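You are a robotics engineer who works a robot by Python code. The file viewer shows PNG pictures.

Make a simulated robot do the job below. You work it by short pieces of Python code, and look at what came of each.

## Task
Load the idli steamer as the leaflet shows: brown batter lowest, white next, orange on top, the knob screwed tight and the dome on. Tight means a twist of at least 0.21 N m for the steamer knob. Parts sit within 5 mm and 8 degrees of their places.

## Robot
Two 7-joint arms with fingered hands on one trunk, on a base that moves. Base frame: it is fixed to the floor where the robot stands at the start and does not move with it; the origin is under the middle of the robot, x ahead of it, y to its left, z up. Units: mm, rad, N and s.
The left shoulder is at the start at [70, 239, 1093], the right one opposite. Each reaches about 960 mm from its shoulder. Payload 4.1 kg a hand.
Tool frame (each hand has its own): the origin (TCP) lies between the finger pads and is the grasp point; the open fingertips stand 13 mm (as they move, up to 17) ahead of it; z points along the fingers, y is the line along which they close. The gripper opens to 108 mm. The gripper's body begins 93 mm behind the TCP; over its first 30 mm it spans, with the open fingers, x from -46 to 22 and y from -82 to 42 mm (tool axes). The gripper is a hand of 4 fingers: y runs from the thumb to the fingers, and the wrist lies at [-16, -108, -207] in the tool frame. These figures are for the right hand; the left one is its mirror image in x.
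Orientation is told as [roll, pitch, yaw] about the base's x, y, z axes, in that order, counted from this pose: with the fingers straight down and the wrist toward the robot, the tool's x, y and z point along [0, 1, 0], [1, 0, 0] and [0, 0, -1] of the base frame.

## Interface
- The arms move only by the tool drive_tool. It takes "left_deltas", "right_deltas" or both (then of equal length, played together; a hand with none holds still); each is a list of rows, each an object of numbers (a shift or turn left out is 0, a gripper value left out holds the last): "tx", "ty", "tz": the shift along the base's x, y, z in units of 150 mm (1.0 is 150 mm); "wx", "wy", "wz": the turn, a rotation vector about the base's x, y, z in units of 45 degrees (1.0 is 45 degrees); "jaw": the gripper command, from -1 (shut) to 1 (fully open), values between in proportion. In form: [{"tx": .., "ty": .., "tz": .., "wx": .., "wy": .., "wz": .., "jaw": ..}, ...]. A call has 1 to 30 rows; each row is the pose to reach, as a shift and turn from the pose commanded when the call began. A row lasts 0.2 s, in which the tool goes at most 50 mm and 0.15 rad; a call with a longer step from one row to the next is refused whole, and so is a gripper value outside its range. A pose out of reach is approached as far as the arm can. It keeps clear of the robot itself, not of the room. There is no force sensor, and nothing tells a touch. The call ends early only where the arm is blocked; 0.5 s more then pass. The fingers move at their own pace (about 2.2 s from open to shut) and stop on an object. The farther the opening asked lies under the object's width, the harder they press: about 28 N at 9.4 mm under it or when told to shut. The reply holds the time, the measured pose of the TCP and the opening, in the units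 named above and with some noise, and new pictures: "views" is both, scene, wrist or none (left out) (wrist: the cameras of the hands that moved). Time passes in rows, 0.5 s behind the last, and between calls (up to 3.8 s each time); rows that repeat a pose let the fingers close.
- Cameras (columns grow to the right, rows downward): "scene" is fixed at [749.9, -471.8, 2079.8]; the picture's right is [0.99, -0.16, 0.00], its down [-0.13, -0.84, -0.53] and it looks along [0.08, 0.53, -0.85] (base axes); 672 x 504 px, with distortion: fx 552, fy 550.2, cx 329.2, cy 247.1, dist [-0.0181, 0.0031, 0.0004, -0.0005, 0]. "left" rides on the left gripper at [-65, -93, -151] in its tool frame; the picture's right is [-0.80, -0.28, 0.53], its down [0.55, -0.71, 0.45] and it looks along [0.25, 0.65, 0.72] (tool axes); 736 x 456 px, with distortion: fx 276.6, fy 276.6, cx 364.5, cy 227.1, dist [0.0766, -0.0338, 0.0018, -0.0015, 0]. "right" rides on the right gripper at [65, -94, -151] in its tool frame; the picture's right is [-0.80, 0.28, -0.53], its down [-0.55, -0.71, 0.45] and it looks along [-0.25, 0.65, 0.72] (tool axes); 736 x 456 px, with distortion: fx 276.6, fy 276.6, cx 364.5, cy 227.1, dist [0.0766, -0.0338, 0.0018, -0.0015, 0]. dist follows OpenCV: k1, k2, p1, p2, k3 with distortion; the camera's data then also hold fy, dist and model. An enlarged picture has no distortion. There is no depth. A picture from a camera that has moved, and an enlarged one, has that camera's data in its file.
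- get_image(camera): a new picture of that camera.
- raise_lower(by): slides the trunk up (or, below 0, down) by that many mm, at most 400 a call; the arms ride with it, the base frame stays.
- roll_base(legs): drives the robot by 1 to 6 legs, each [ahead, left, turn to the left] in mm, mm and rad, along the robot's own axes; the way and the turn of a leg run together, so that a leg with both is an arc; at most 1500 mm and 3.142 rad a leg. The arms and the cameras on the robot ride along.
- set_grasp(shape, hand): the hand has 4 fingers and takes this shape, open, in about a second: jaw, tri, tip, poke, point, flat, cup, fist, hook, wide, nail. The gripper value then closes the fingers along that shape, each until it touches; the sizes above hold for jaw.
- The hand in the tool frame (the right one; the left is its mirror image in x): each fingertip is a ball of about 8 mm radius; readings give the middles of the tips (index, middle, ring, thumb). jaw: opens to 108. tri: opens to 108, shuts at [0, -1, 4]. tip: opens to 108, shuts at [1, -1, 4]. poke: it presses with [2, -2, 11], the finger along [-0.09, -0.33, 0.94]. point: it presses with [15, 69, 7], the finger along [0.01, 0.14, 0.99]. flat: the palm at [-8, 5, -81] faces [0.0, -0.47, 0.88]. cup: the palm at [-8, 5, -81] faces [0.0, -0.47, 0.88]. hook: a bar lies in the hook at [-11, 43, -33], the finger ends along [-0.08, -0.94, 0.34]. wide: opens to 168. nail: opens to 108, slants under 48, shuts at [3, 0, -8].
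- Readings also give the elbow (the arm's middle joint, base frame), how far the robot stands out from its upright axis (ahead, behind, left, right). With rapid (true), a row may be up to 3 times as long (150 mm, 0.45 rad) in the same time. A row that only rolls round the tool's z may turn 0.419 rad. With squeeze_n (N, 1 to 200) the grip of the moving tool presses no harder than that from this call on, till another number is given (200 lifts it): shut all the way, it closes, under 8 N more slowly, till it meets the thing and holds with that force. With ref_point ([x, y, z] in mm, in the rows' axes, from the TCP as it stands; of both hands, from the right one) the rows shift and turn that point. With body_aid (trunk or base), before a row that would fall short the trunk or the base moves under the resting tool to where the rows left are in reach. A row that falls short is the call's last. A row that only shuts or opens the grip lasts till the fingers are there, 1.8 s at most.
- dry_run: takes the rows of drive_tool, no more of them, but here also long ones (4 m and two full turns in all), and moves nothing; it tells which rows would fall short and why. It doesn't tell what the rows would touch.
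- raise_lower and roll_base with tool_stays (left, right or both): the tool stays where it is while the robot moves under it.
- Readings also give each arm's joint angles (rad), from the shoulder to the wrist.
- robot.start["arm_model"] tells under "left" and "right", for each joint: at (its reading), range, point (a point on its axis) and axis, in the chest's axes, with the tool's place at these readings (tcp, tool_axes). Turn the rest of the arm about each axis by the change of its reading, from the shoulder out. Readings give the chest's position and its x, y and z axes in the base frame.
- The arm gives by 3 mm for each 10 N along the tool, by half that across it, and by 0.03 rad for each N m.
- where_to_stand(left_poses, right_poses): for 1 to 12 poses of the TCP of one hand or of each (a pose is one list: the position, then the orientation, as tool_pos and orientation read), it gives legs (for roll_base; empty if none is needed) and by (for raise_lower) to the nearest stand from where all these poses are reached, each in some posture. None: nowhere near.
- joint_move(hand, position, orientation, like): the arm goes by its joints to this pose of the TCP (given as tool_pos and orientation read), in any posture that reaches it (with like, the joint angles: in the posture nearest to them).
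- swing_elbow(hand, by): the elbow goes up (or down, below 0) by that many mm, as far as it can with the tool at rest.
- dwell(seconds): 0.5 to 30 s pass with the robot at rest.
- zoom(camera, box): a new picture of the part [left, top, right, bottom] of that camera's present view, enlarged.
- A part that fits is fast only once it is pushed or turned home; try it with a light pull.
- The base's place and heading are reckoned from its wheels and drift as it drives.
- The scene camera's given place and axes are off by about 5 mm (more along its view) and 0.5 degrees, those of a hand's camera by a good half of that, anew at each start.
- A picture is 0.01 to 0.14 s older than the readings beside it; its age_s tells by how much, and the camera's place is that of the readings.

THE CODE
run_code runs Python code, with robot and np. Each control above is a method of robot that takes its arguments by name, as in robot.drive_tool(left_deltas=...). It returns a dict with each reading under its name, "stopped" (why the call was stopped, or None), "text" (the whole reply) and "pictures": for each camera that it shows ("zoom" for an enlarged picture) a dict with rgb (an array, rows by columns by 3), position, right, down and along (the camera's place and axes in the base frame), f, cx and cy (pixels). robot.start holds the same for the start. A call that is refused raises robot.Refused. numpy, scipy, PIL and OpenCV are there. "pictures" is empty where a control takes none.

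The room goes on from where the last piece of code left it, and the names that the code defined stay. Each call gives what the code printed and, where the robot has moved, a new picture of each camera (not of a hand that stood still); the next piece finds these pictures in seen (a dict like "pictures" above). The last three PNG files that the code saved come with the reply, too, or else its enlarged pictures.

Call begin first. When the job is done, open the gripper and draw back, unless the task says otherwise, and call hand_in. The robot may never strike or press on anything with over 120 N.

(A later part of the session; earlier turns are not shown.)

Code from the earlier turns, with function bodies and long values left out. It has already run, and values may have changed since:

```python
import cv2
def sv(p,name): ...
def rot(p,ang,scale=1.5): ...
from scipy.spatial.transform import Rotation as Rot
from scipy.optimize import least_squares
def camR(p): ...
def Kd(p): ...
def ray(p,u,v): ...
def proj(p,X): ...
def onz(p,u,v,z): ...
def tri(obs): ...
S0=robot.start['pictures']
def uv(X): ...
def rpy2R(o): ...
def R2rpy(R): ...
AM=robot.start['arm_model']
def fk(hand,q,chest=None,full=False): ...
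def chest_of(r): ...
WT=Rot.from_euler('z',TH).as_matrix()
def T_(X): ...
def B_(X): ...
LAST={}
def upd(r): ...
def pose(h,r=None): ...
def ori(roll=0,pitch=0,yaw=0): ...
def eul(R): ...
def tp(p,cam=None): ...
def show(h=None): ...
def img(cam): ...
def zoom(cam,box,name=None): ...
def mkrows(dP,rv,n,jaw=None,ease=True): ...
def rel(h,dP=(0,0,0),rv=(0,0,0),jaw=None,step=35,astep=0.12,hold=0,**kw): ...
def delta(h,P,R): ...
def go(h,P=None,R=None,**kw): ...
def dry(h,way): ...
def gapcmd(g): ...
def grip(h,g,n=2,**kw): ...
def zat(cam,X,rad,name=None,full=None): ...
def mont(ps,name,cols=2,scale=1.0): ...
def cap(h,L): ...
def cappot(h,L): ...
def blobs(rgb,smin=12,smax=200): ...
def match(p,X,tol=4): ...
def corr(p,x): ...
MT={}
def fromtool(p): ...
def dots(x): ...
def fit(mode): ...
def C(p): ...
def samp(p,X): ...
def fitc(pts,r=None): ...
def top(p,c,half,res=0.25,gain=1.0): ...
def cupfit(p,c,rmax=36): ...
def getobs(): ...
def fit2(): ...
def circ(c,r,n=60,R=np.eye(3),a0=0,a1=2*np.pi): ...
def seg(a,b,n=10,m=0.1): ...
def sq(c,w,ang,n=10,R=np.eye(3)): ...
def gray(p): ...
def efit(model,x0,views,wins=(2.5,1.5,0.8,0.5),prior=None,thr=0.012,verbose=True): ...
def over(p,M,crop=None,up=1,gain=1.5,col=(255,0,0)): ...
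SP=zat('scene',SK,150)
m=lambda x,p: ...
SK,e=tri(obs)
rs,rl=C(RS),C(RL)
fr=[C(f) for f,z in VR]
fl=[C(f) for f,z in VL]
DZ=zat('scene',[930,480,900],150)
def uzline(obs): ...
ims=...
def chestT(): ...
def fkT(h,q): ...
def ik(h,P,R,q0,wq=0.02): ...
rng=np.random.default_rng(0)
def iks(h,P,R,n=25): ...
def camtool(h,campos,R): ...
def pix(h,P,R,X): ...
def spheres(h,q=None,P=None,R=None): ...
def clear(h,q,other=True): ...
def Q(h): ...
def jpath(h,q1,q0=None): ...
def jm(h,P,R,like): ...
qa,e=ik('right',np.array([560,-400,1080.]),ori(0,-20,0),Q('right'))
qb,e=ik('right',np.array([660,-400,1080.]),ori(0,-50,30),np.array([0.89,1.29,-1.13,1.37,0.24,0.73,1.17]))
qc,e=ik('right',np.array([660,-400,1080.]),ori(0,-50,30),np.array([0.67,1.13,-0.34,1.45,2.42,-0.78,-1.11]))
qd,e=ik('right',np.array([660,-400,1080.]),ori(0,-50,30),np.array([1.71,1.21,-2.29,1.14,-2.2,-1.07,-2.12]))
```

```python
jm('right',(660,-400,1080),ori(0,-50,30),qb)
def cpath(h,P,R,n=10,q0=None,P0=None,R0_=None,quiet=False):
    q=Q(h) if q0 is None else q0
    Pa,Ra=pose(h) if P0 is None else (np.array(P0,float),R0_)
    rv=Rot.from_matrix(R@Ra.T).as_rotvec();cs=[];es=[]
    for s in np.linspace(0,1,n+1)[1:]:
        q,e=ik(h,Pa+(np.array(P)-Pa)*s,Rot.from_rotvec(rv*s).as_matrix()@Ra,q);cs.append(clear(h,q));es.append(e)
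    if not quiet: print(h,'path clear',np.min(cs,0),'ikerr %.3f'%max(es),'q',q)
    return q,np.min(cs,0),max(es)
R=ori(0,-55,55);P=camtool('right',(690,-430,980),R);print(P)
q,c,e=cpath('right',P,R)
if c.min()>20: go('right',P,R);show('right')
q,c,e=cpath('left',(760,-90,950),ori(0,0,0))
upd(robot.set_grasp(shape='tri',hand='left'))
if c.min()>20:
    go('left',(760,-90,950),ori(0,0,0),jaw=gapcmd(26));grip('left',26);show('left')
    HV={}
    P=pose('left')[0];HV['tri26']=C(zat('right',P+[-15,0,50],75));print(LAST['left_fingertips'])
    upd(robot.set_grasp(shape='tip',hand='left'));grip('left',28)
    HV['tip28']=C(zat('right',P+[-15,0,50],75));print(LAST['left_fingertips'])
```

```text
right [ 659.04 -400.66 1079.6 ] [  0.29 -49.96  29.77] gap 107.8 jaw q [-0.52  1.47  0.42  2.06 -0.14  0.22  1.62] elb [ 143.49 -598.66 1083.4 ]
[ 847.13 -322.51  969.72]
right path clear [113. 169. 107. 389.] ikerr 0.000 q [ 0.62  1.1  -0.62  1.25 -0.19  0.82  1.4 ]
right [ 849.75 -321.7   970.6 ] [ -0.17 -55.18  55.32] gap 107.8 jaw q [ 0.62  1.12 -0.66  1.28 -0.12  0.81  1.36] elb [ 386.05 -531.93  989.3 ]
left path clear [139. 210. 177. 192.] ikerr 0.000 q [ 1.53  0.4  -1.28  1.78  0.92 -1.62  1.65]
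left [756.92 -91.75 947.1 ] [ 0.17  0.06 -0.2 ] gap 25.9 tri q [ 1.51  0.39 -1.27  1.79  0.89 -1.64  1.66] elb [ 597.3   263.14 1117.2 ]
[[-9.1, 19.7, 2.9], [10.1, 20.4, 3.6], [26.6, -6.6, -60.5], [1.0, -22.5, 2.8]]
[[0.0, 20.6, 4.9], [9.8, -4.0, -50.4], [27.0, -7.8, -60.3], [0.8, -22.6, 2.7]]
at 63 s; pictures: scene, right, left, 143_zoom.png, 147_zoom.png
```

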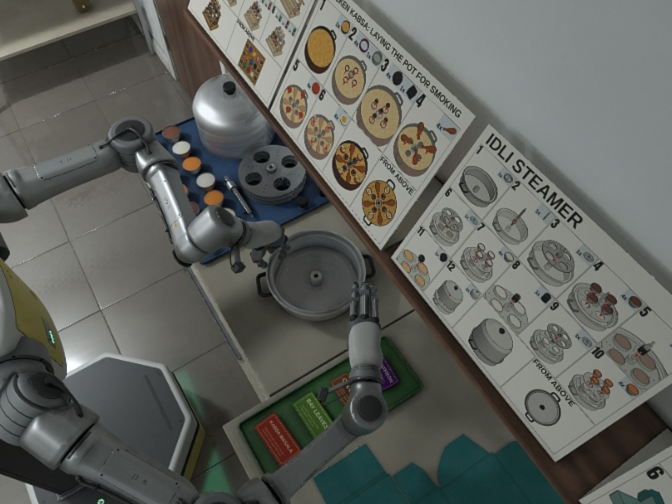

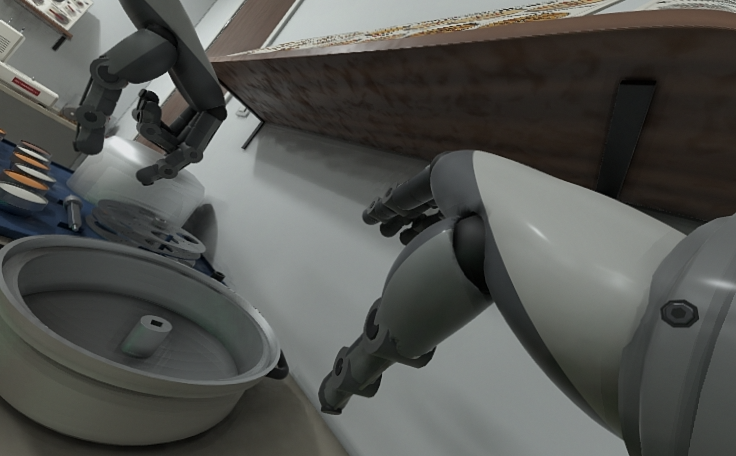

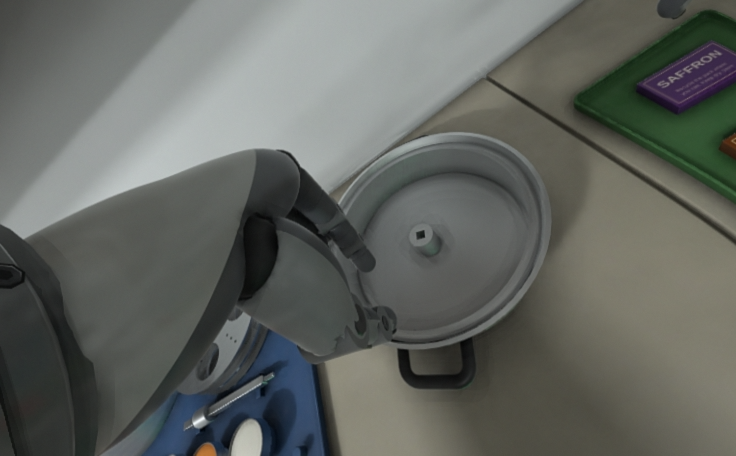

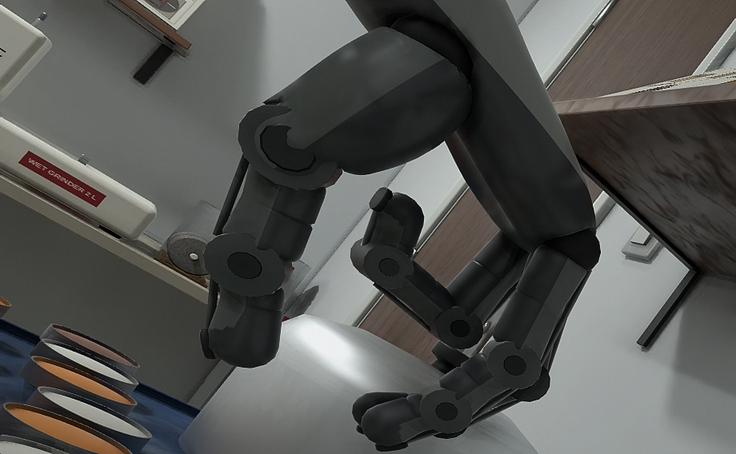

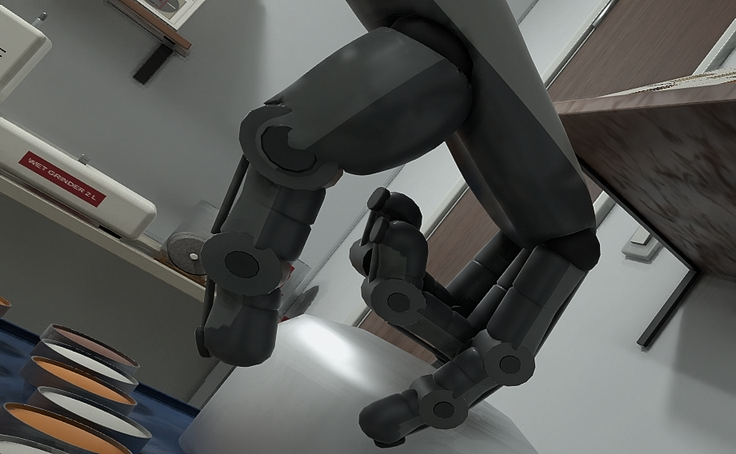

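```python
def ortho(p,O,ax,ay,xr,yr,res=0.35,gain=1.8,grid=20,marks=()):
    xs_=np.arange(xr[0],xr[1],res);ys=np.arange(yr[0],yr[1],res);a,b=np.meshgrid(xs_,ys)
    X=np.array(O)+a[...,None]*np.array(ax)+b[...,None]*np.array(ay)
    im=np.clip(255*(np.nan_to_num(samp(p,X))/255)**(1/gain),0,255).astype(np.uint8).copy()
    if grid:
        ov=im.copy()
        for g in np.arange(np.ceil(xr[0]/grid)*grid,xr[1],grid):
            i=int(round((g-xr[0])/res));cv2.line(ov,(i,0),(i,im.shape[0]),(255,255,0),1);cv2.putText(im,'%d'%g,(i+1,10),0,0.35,(255,0,0))
        for g in np.arange(np.ceil(yr[0]/grid)*grid,yr[1],grid):
            i=int(round((g-yr[0])/res));cv2.line(ov,(0,i),(im.shape[1],i),(255,255,0),1);cv2.putText(im,'%d'%g,(1,i-2),0,0.35,(255,0,0))
        im=cv2.addWeighted(im,0.7,ov,0.3,0)
    for x,y,r in marks: cv2.circle(im,(int(round((x-xr[0])/res)),int(round((y-yr[0])/res))),int(round(r/res)),(0,255,0),1,cv2.LINE_AA)
    return im
def side():
    P,R=pose('left');p=C(zat('right',P+[-10,0,50],95));ft=LAST['left_fingertips']
    return ortho(p,P,R[:,1],R[:,2],(-85,85),(-125,25),marks=[(ft[i][1],ft[i][2],8) for i in (0,3)])
go('left',(790,-90,930),ori(0,0,-15))
ims=[side()]
grip('left',60);ims.append(side())
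upd(robot.set_grasp(shape='tri',hand='left'));grip('left',66);ims.append(side())
grip('left',20);ims.append(side())
upd(robot.set_grasp(shape='nail',hand='left'));grip('left',24);ims.append(side())
upd(robot.set_grasp(shape='jaw',hand='left'));grip('left',20);ims.append(side())
mont(ims,'z1.png',cols=3)
```

```text
at 76 s; pictures: scene, left, z1.png
```

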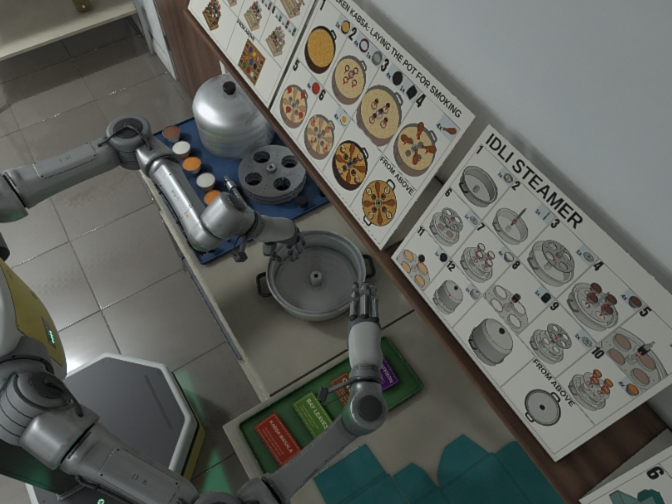

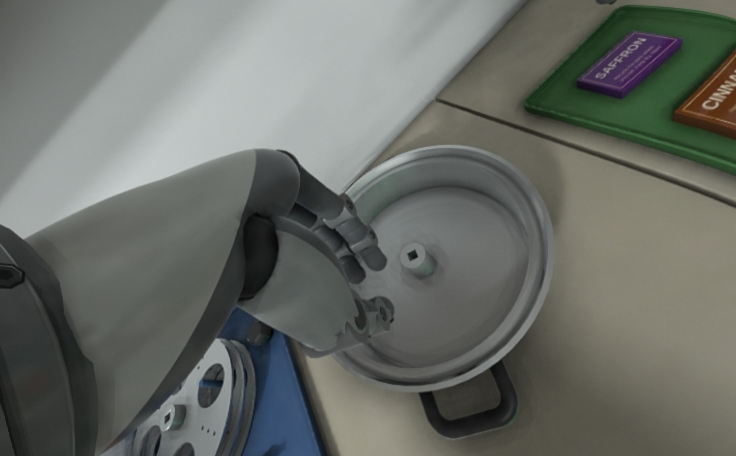

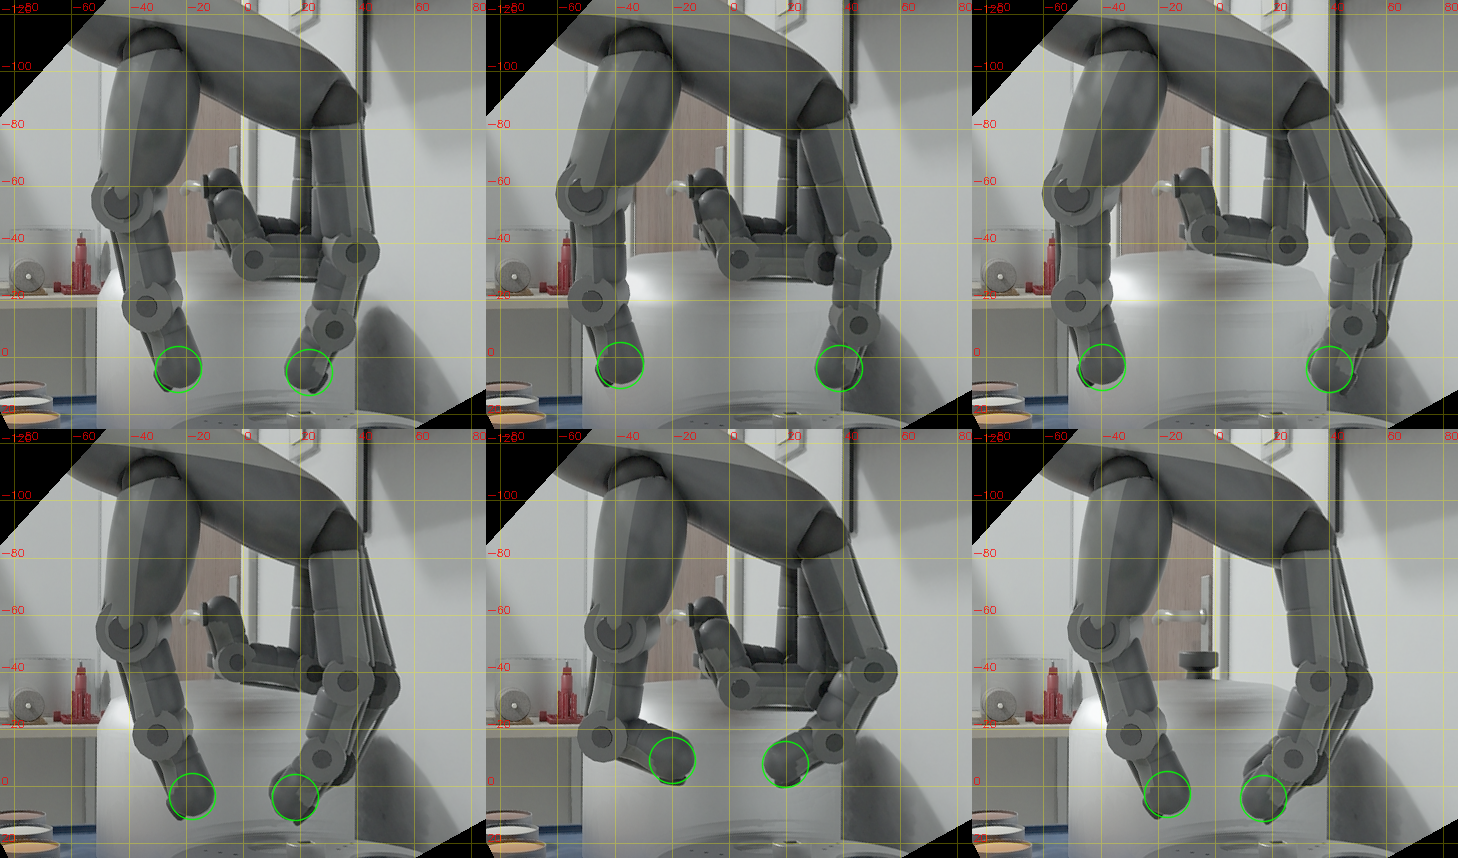

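```python
print('cradle',onz(rl,549,137,793),onz(rl,504,82,793),onz(rl,226,337,793))
upd(robot.set_grasp(shape='tip',hand='left'));grip('left',22)
def goto(h,P,R=None,tol=0.7,n=2,**kw):
    r=go(h,P,R,**kw)
    kw.pop('hold',None)
    for i in range(n):
        if r['stopped']: break
        dP,rv=delta(h,P,R)
        if np.linalg.norm(dP)<tol and np.linalg.norm(rv)<0.005: break
        r=rel(h,dP,rv,**kw)
    return r
Rg=ori(15,0,0)
cpath('left',(811,165,930),Rg)
go('left',(811,165,930),Rg);goto('left',(811,165,845),Rg);show('left')
a=C(zat('left',[811,165,800],45));b=C(zat('scene',[811,165,810],50));c=C(zat('right',[811,165,815],50))
mont([a,b,c],'z1.png')
```

```text
cradle [799.65 181.48 793.  ] [823.5  181.54 793.  ] [799.9  300.92 793.  ]
left path clear [112. 159. 158. 205.] ikerr 0.000 q [ 1.4   0.85 -1.34  1.94  0.86 -1.56  1.31]
left [810.19 165.81 846.5 ] [14.84  0.17 -0.25] gap 22.1 tip q [ 1.29  0.81 -1.42  1.9   0.71 -1.49  1.37] elb [ 552.25  437.5  1084.9 ]
at 84 s; pictures: scene, left, z1.png
```

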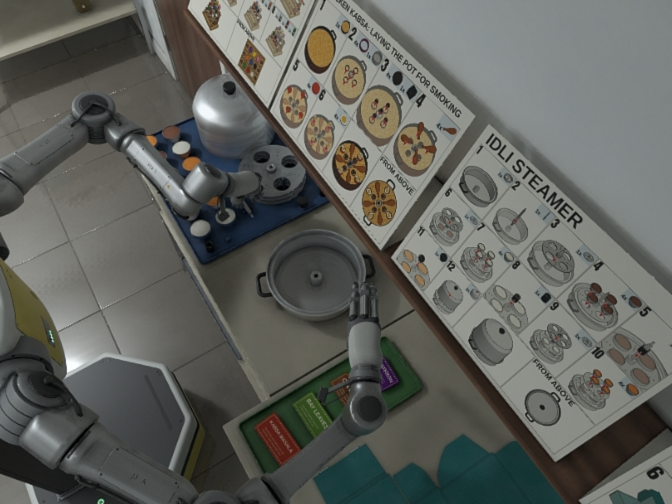

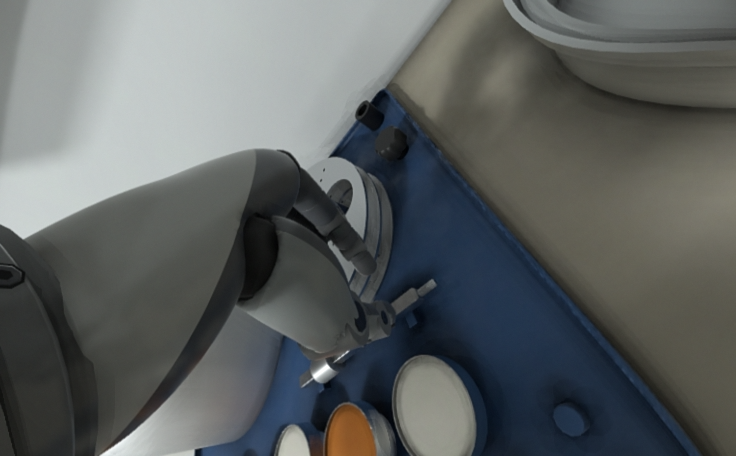

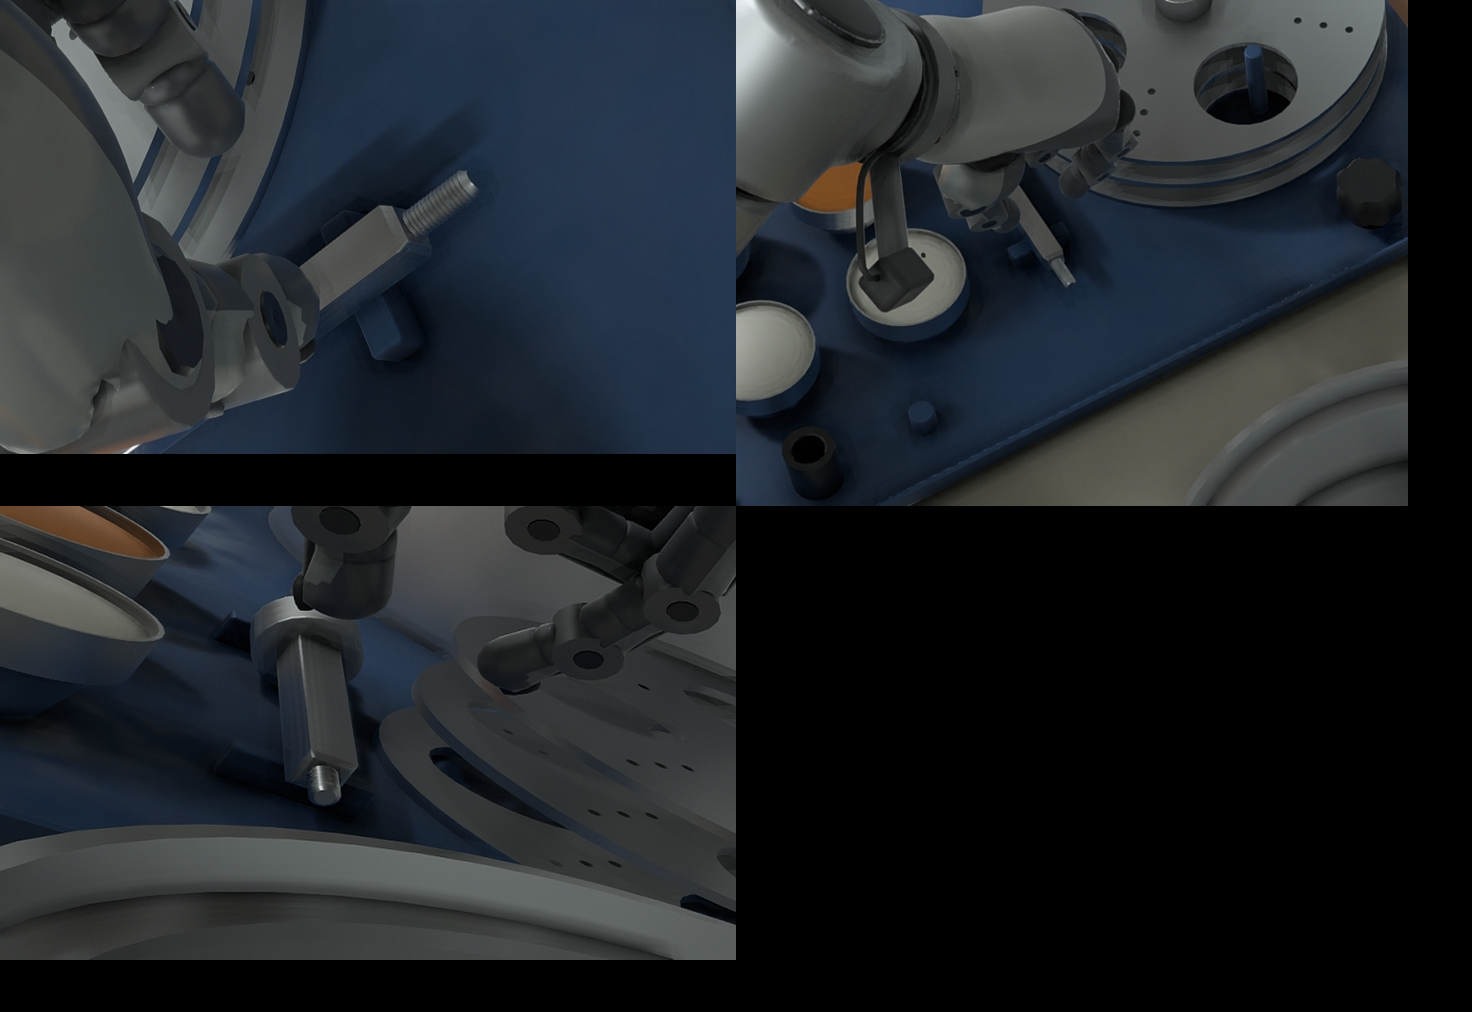

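```python
X,e=tri([(a,471,181),(b,334,285),(c,324,288)]);print(X,e)
u0=X[0]+0.3
goto('left',(u0+0.8,X[1]+20.5,X[2]+4.5),Rg,step=12,n=1);show('left')
grip('left',0,n=1,squeeze_n=10);show('left');print(LAST['left_fingertips'])
a=C(zat('left',[811,165,800],45))
g=LAST['left_finger_gap']
if 6<g<12:
    rel('left',(0,-45,0.3),step=6);show('left')
    grip('left',22);rel('left',(0,0,45),step=15)
b=C(zat('left',[811,175,800],70));c=C(zat('scene',[811,185,810],90))
mont([a,b,c],'z1.png')
```

```text
[810.82 147.56 796.46] [1.09 0.24 1.26]
left [809.76 169.15 801.1 ] [14.84  0.   -0.31] gap 22.1 tip q [ 1.23  0.79 -1.46  1.86  0.64 -1.43  1.4 ] elb [ 546.1   433.26 1059.8 ]
left [810.93 169.85 801.  ] [14.84  0.11 -0.25] gap 7.8 tip q [ 1.23  0.79 -1.46  1.86  0.64 -1.43  1.4 ] elb [ 546.35  434.35 1058.  ]
[[-1.3, 8.6, 4.1], [9.3, -3.5, -56.0], [27.0, -7.6, -64.8], [0.3, -13.5, 3.8]]
left [809.86 123.05 802.4 ] [14.84  0.   -0.31] gap 6.8 tip q [ 1.25  0.68 -1.46  1.82  0.65 -1.49  1.42] elb [ 560.42  396.11 1052.8 ]
at 93 s; pictures: scene, left, z1.png
```

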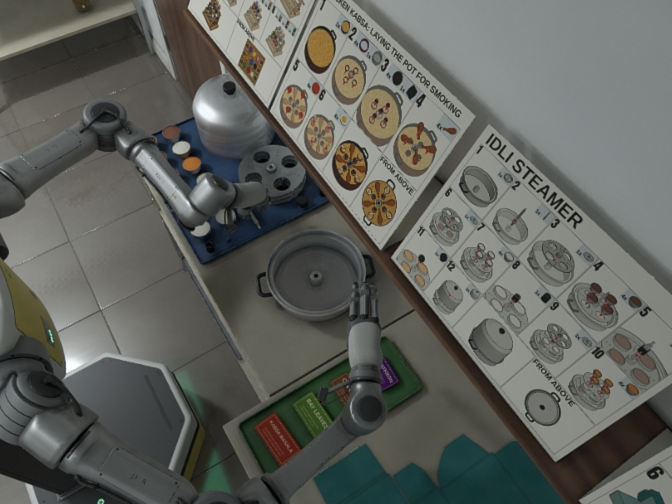

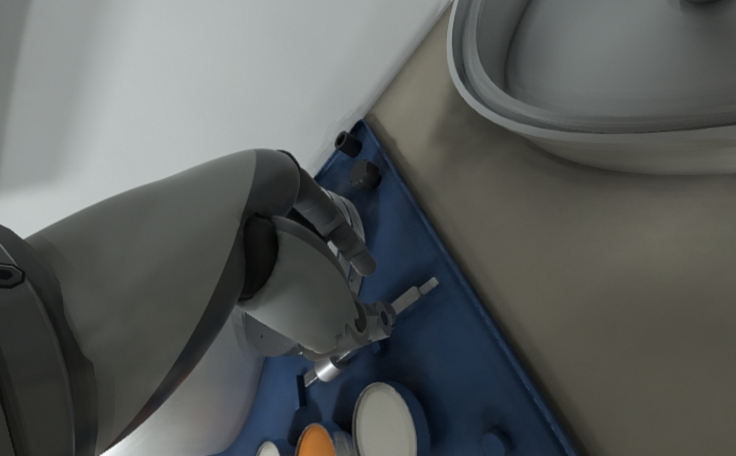

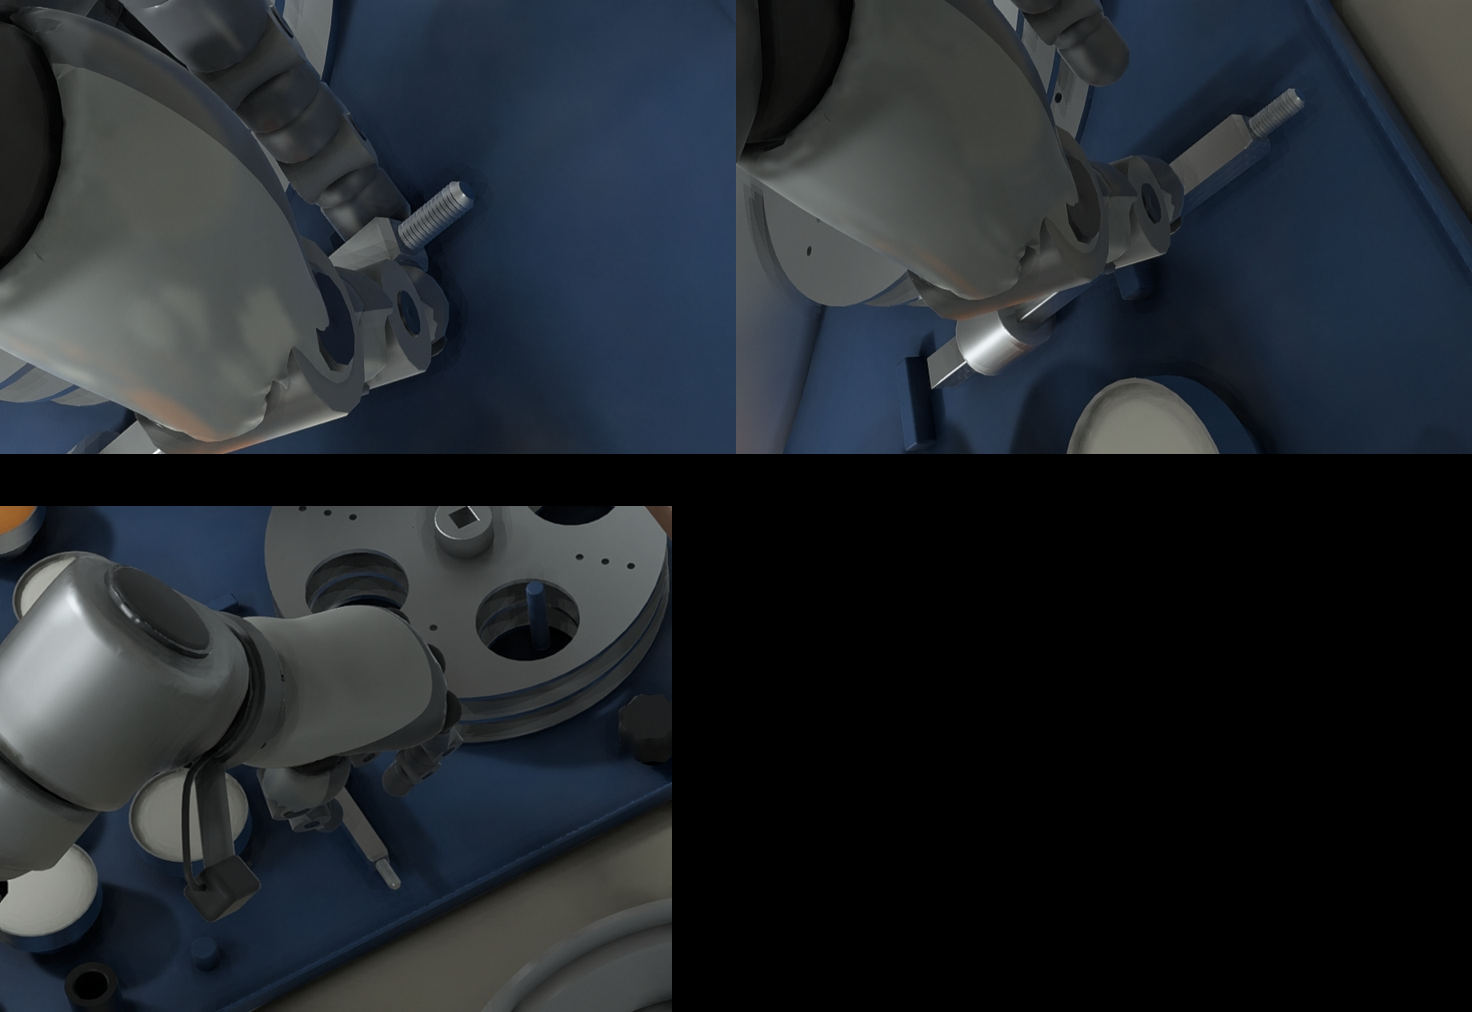

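```python
X,e=tri([(b,561,99),(c,395,379)]);print(X,e)
print('tang end top',onz(b,193,372,800.5),onz(b,193,372,799))
upd(robot.set_grasp(shape='tri',hand='left'));grip('left',22)
Rg=ori(0,0,0)
goto('left',(808.5,150,850),Rg,n=1);show('left');print(LAST['left_fingertips'])
a=C(zat('left',[808,175,800],70));b=C(zat('scene',[808,165,810],60));c=C(zat('right',[808,165,815],50))
mont([a,b,c],'z1.png')
```

```text
[809.02 101.46 800.82] [0.45 0.45]
tang end top [810.89 271.86 800.5 ] [811.67 273.97 799.  ]
left [809.1  149.66 849.7 ] [ 0.   -0.11 -0.08] gap 24.3 tri q [ 1.2   0.87 -1.31  1.94  0.72 -1.31  1.44] elb [ 531.36  464.83 1070.5 ]
[[-9.1, 19.4, 4.1], [8.3, 19.1, 3.8], [27.2, -8.2, -59.1], [1.4, -19.1, 3.3]]
at 98 s; pictures: scene, left, z1.png
```

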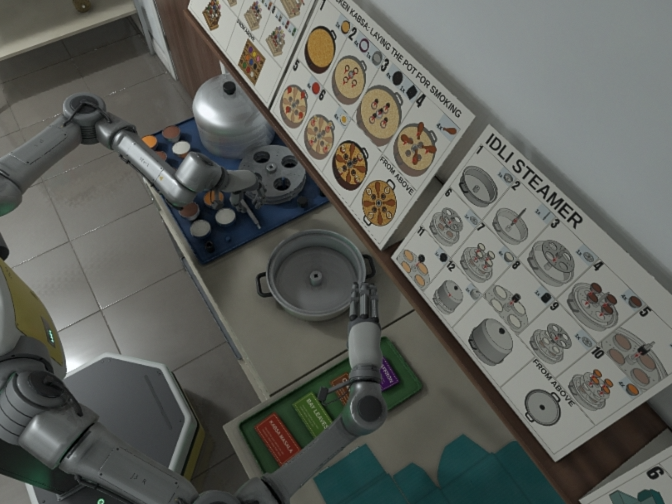

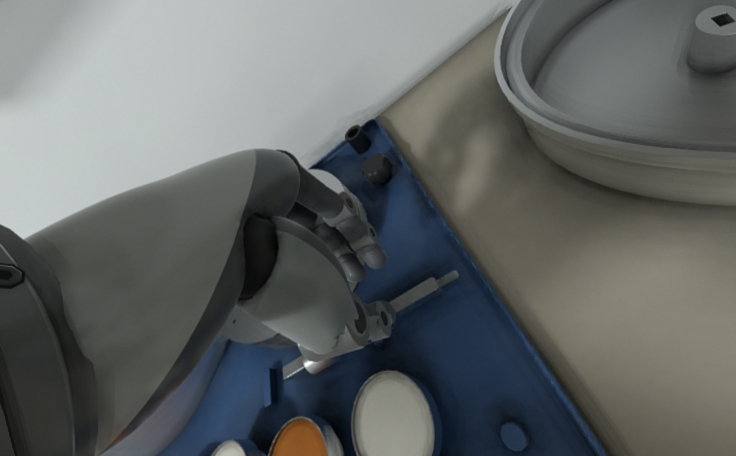

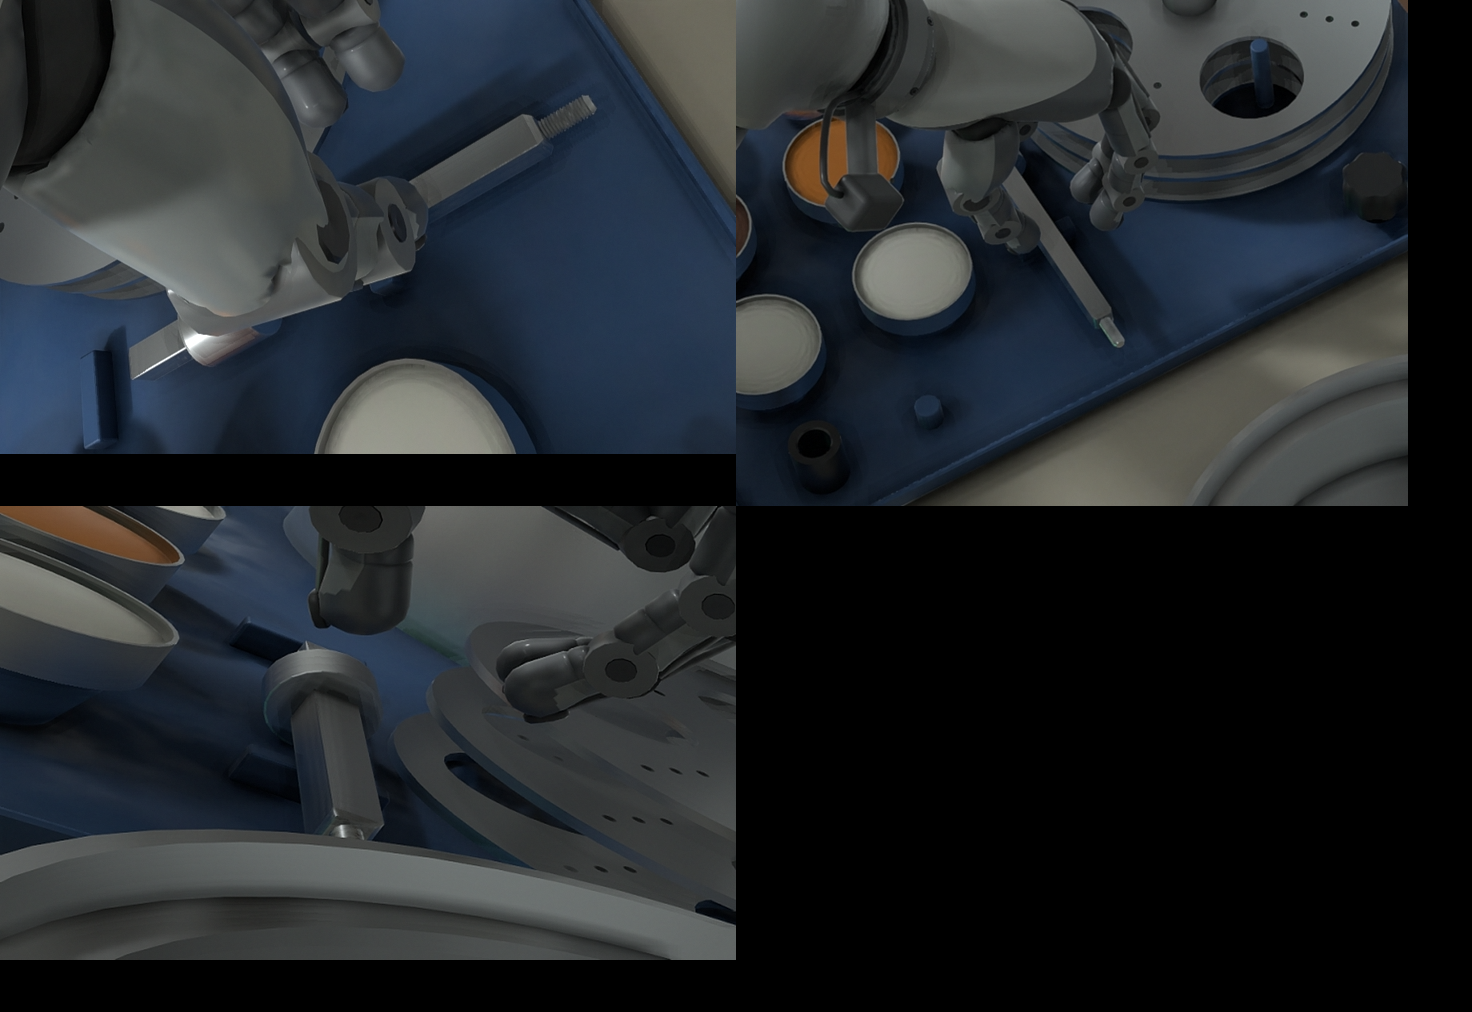

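```python
grip('left',17)
Rg=ori(-2,0,-0.6)
goto('left',(810.3,156,825),Rg,step=15,n=1);show('left');print(LAST['left_fingertips'])
go('left',(810.3,156,802.3),Rg,step=8);show('left')
a=C(zat('left',[808,155,800],50))
grip('left',0,n=1,squeeze_n=10);show('left');print(LAST['left_fingertips'])
grip('left',0,n=3,squeeze_n=28);show('left');print(LAST['left_fingertips'])
rel('left',(0,0,12),step=4);rel('left',(-5,0,60),step=15);show('left');print(LAST['left_fingertips'])
P=pose('left')[0]
b=C(zat('left',P+[0,30,0],70));c=C(zat('right',P+[0,30,0],50));d=C(zat('scene',P+[0,30,0],60))
mont([a,b,c,d],'z1.png')
```

```text
left [810.62 156.83 824.3 ] [-2.06 -0.17 -0.54] gap 16.3 tri q [ 1.14  0.88 -1.31  1.93  0.68 -1.23  1.44] elb [ 519.52  471.49 1051.7 ]
[[-9.3, 16.0, 5.4], [8.2, 15.9, 3.8], [26.9, -8.0, -60.4], [-0.1, -17.0, 3.1]]
left [810.17 154.74 801.4 ] [-2.06 -0.17 -0.54] gap 16.3 tri q [ 1.1   0.86 -1.32  1.9   0.64 -1.21  1.44] elb [ 516.9   470.43 1037.5 ]
left [810.33 154.35 801.2 ] [-2.06 -0.17 -0.54] gap 6.3 tri q [ 1.1   0.86 -1.32  1.9   0.64 -1.21  1.44] elb [ 516.9   470.43 1037.5 ]
[[-9.2, 9.1, 3.7], [9.2, 9.6, 4.5], [26.6, -7.4, -65.5], [-1.1, -11.8, 2.2]]
left [810.68 155.18 801.7 ] [-2.06 -0.17 -0.54] gap 2.7 tri q [ 1.1   0.86 -1.32  1.9   0.64 -1.21  1.44] elb [ 516.9   470.43 1037.5 ]
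[[-7.4, 9.9, 5.1], [13.8, 7.7, 3.5], [26.9, -5.4, -71.8], [-0.9, -10.1, 3.0]]
left [804.23 155.85 876.  ] [-1.78  0.34 -0.37] gap 1.6 tri q [ 1.22  0.92 -1.27  1.99  0.79 -1.3   1.42] elb [ 522.86  478.33 1081.9 ]
[[-14.5, 9.9, 5.1], [12.8, -1.5, -2.0], [26.9, -5.4, -71.8], [-1.6, -3.3, 1.5]]
at 107 s; pictures: scene, left, z1.png
```

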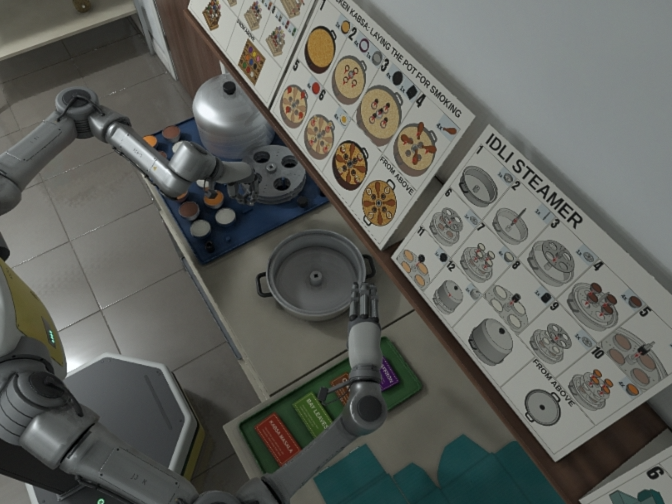

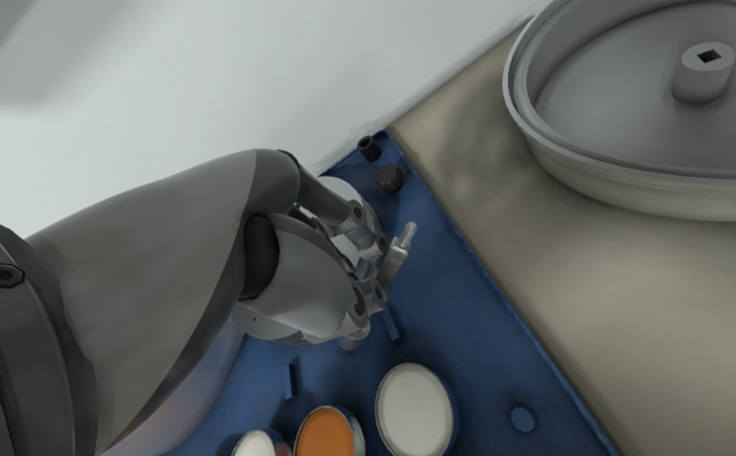

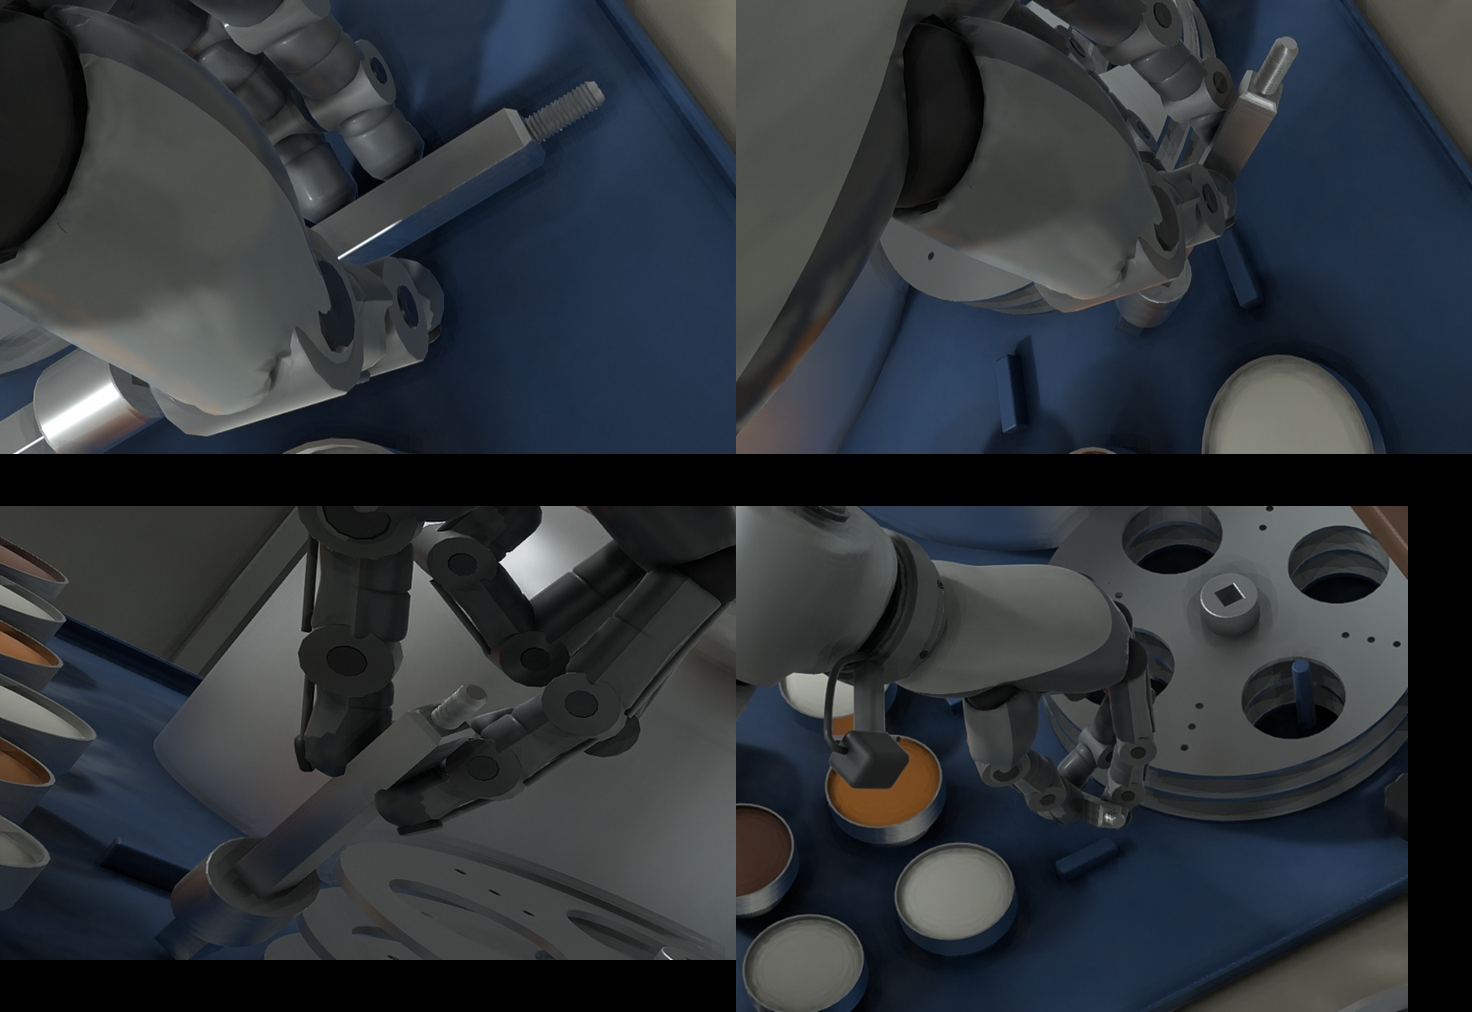

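```python
X,e=tri([(b,552,45),(c,474,187),(d,376,314)]);print('tip',X,e)
P,R=pose('left');print(P+np.array(LAST['left_fingertips'])@R.T)
X2,e=tri([(b,426,277),(c,262,371)]);print('collar top',X2,e)
dv=(X2-X)/np.linalg.norm(X2-X);print(dv,np.linalg.norm(X2-X),X+174.5*dv)
c=C(zat('right',P+[0,40,-45],70));b=C(zat('left',X2,40))
mont([b,c],'z1.png')
```

```text
tip [803.93 110.88 906.87] [0.71 1.47 1.26]
[[814.01 141.14 871.29]
 [802.82 168.72 877.61]
 [799.44 185.   946.96]
 [800.91 154.23 874.57]]
collar top [809.61 199.21 823.15] [2.35 2.35]
[ 0.05  0.72 -0.69] 121.8287431006596 [812.07 237.39 786.96]
at 107 s; pictures: z1.png
```

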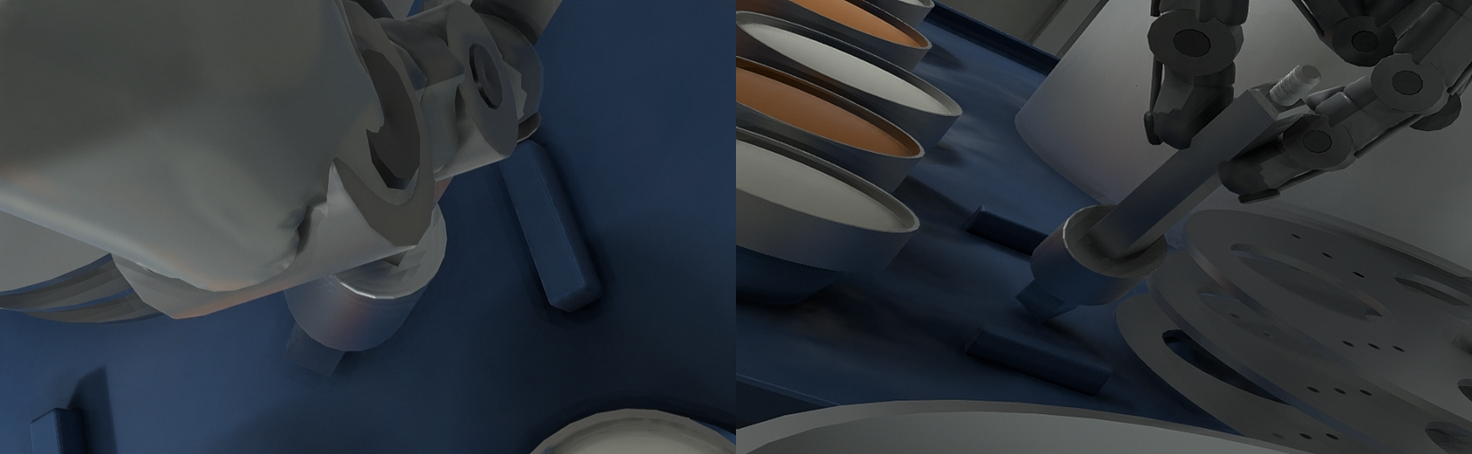

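```python
def path(h,way,jaw=None,step=35,astep=0.12,P0=None,**kw):
    """way: list of (P,R) in table frame, from the measured pose (or P0=(P,R))"""
    Pa,Ra=pose(h) if P0 is None else P0;pts=[];Pp,Rp=Pa,Ra
    for P,R in way:
        P=np.array(P,float);rv=Rot.from_matrix(R@Rp.T).as_rotvec()
        n=max(1,int(np.ceil(np.linalg.norm(P-Pp)/step)),int(np.ceil(np.linalg.norm(rv)/astep)))
        for i in range(1,n+1): pts.append((Pp+(P-Pp)*i/n,Rot.from_rotvec(rv*i/n).as_matrix()@Rp))
        Pp,Rp=P,R
    while pts:
        ch,pts=pts[:30],pts[30:]
        rows=[mkrows(P-Pa,Rot.from_matrix(R@Ra.T).as_rotvec(),1,jaw)[0] for P,R in ch]
        r=upd(robot.drive_tool(**{h+'_deltas':rows},**kw));Pa,Ra=ch[-1]
        if r['stopped']: print('STOPPED',r['stopped']);break
    return r
def Rx(a): return Rot.from_euler('x',a,degrees=True).as_matrix()
def Ry(a): return Rot.from_euler('y',a,degrees=True).as_matrix()
def Rz(a): return Rot.from_euler('z',a,degrees=True).as_matrix()
P,R=pose('left');G=np.array([806.5,147.7,872.]);gt=(G-P)@R;print(gt)
way=[]
for g,a in [((806.5,138,860),6),((807,132,845),13),((807.5,134,828),20),((808,138,812),27)]:
    Rn=Rx(a)@R;way.append((np.array(g)-Rn@gt,Rn))
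cpath('left',*way[-1])
path('left',way,step=5,astep=0.05);show('left');print(LAST['left_fingertips'])
P=pose('left')[0]
b=C(zat('left',P+[0,30,0],70));c=C(zat('right',P+[0,30,0],50));d=C(zat('scene',P+[0,30,0],60))
mont([b,c,d],'z1.png')
```

```text
[-8.01  2.35  4.24]
left path clear [144. 164.  46. 327.] ikerr 0.000 q [ 1.32  0.66 -1.52  1.81  0.68 -1.61  1.36]
left [806.69 141.44 817.9 ] [25.04  0.46 -0.25] gap 0.0 tri q [ 1.32  0.66 -1.51  1.82  0.67 -1.61  1.36] elb [ 569.73  384.77 1070.8 ]
[[-10.9, 11.1, 6.0], [9.9, -5.5, -3.6], [26.9, -5.4, -71.8], [-1.6, -3.3, 1.5]]
at 110 s; pictures: scene, left, z1.png
```

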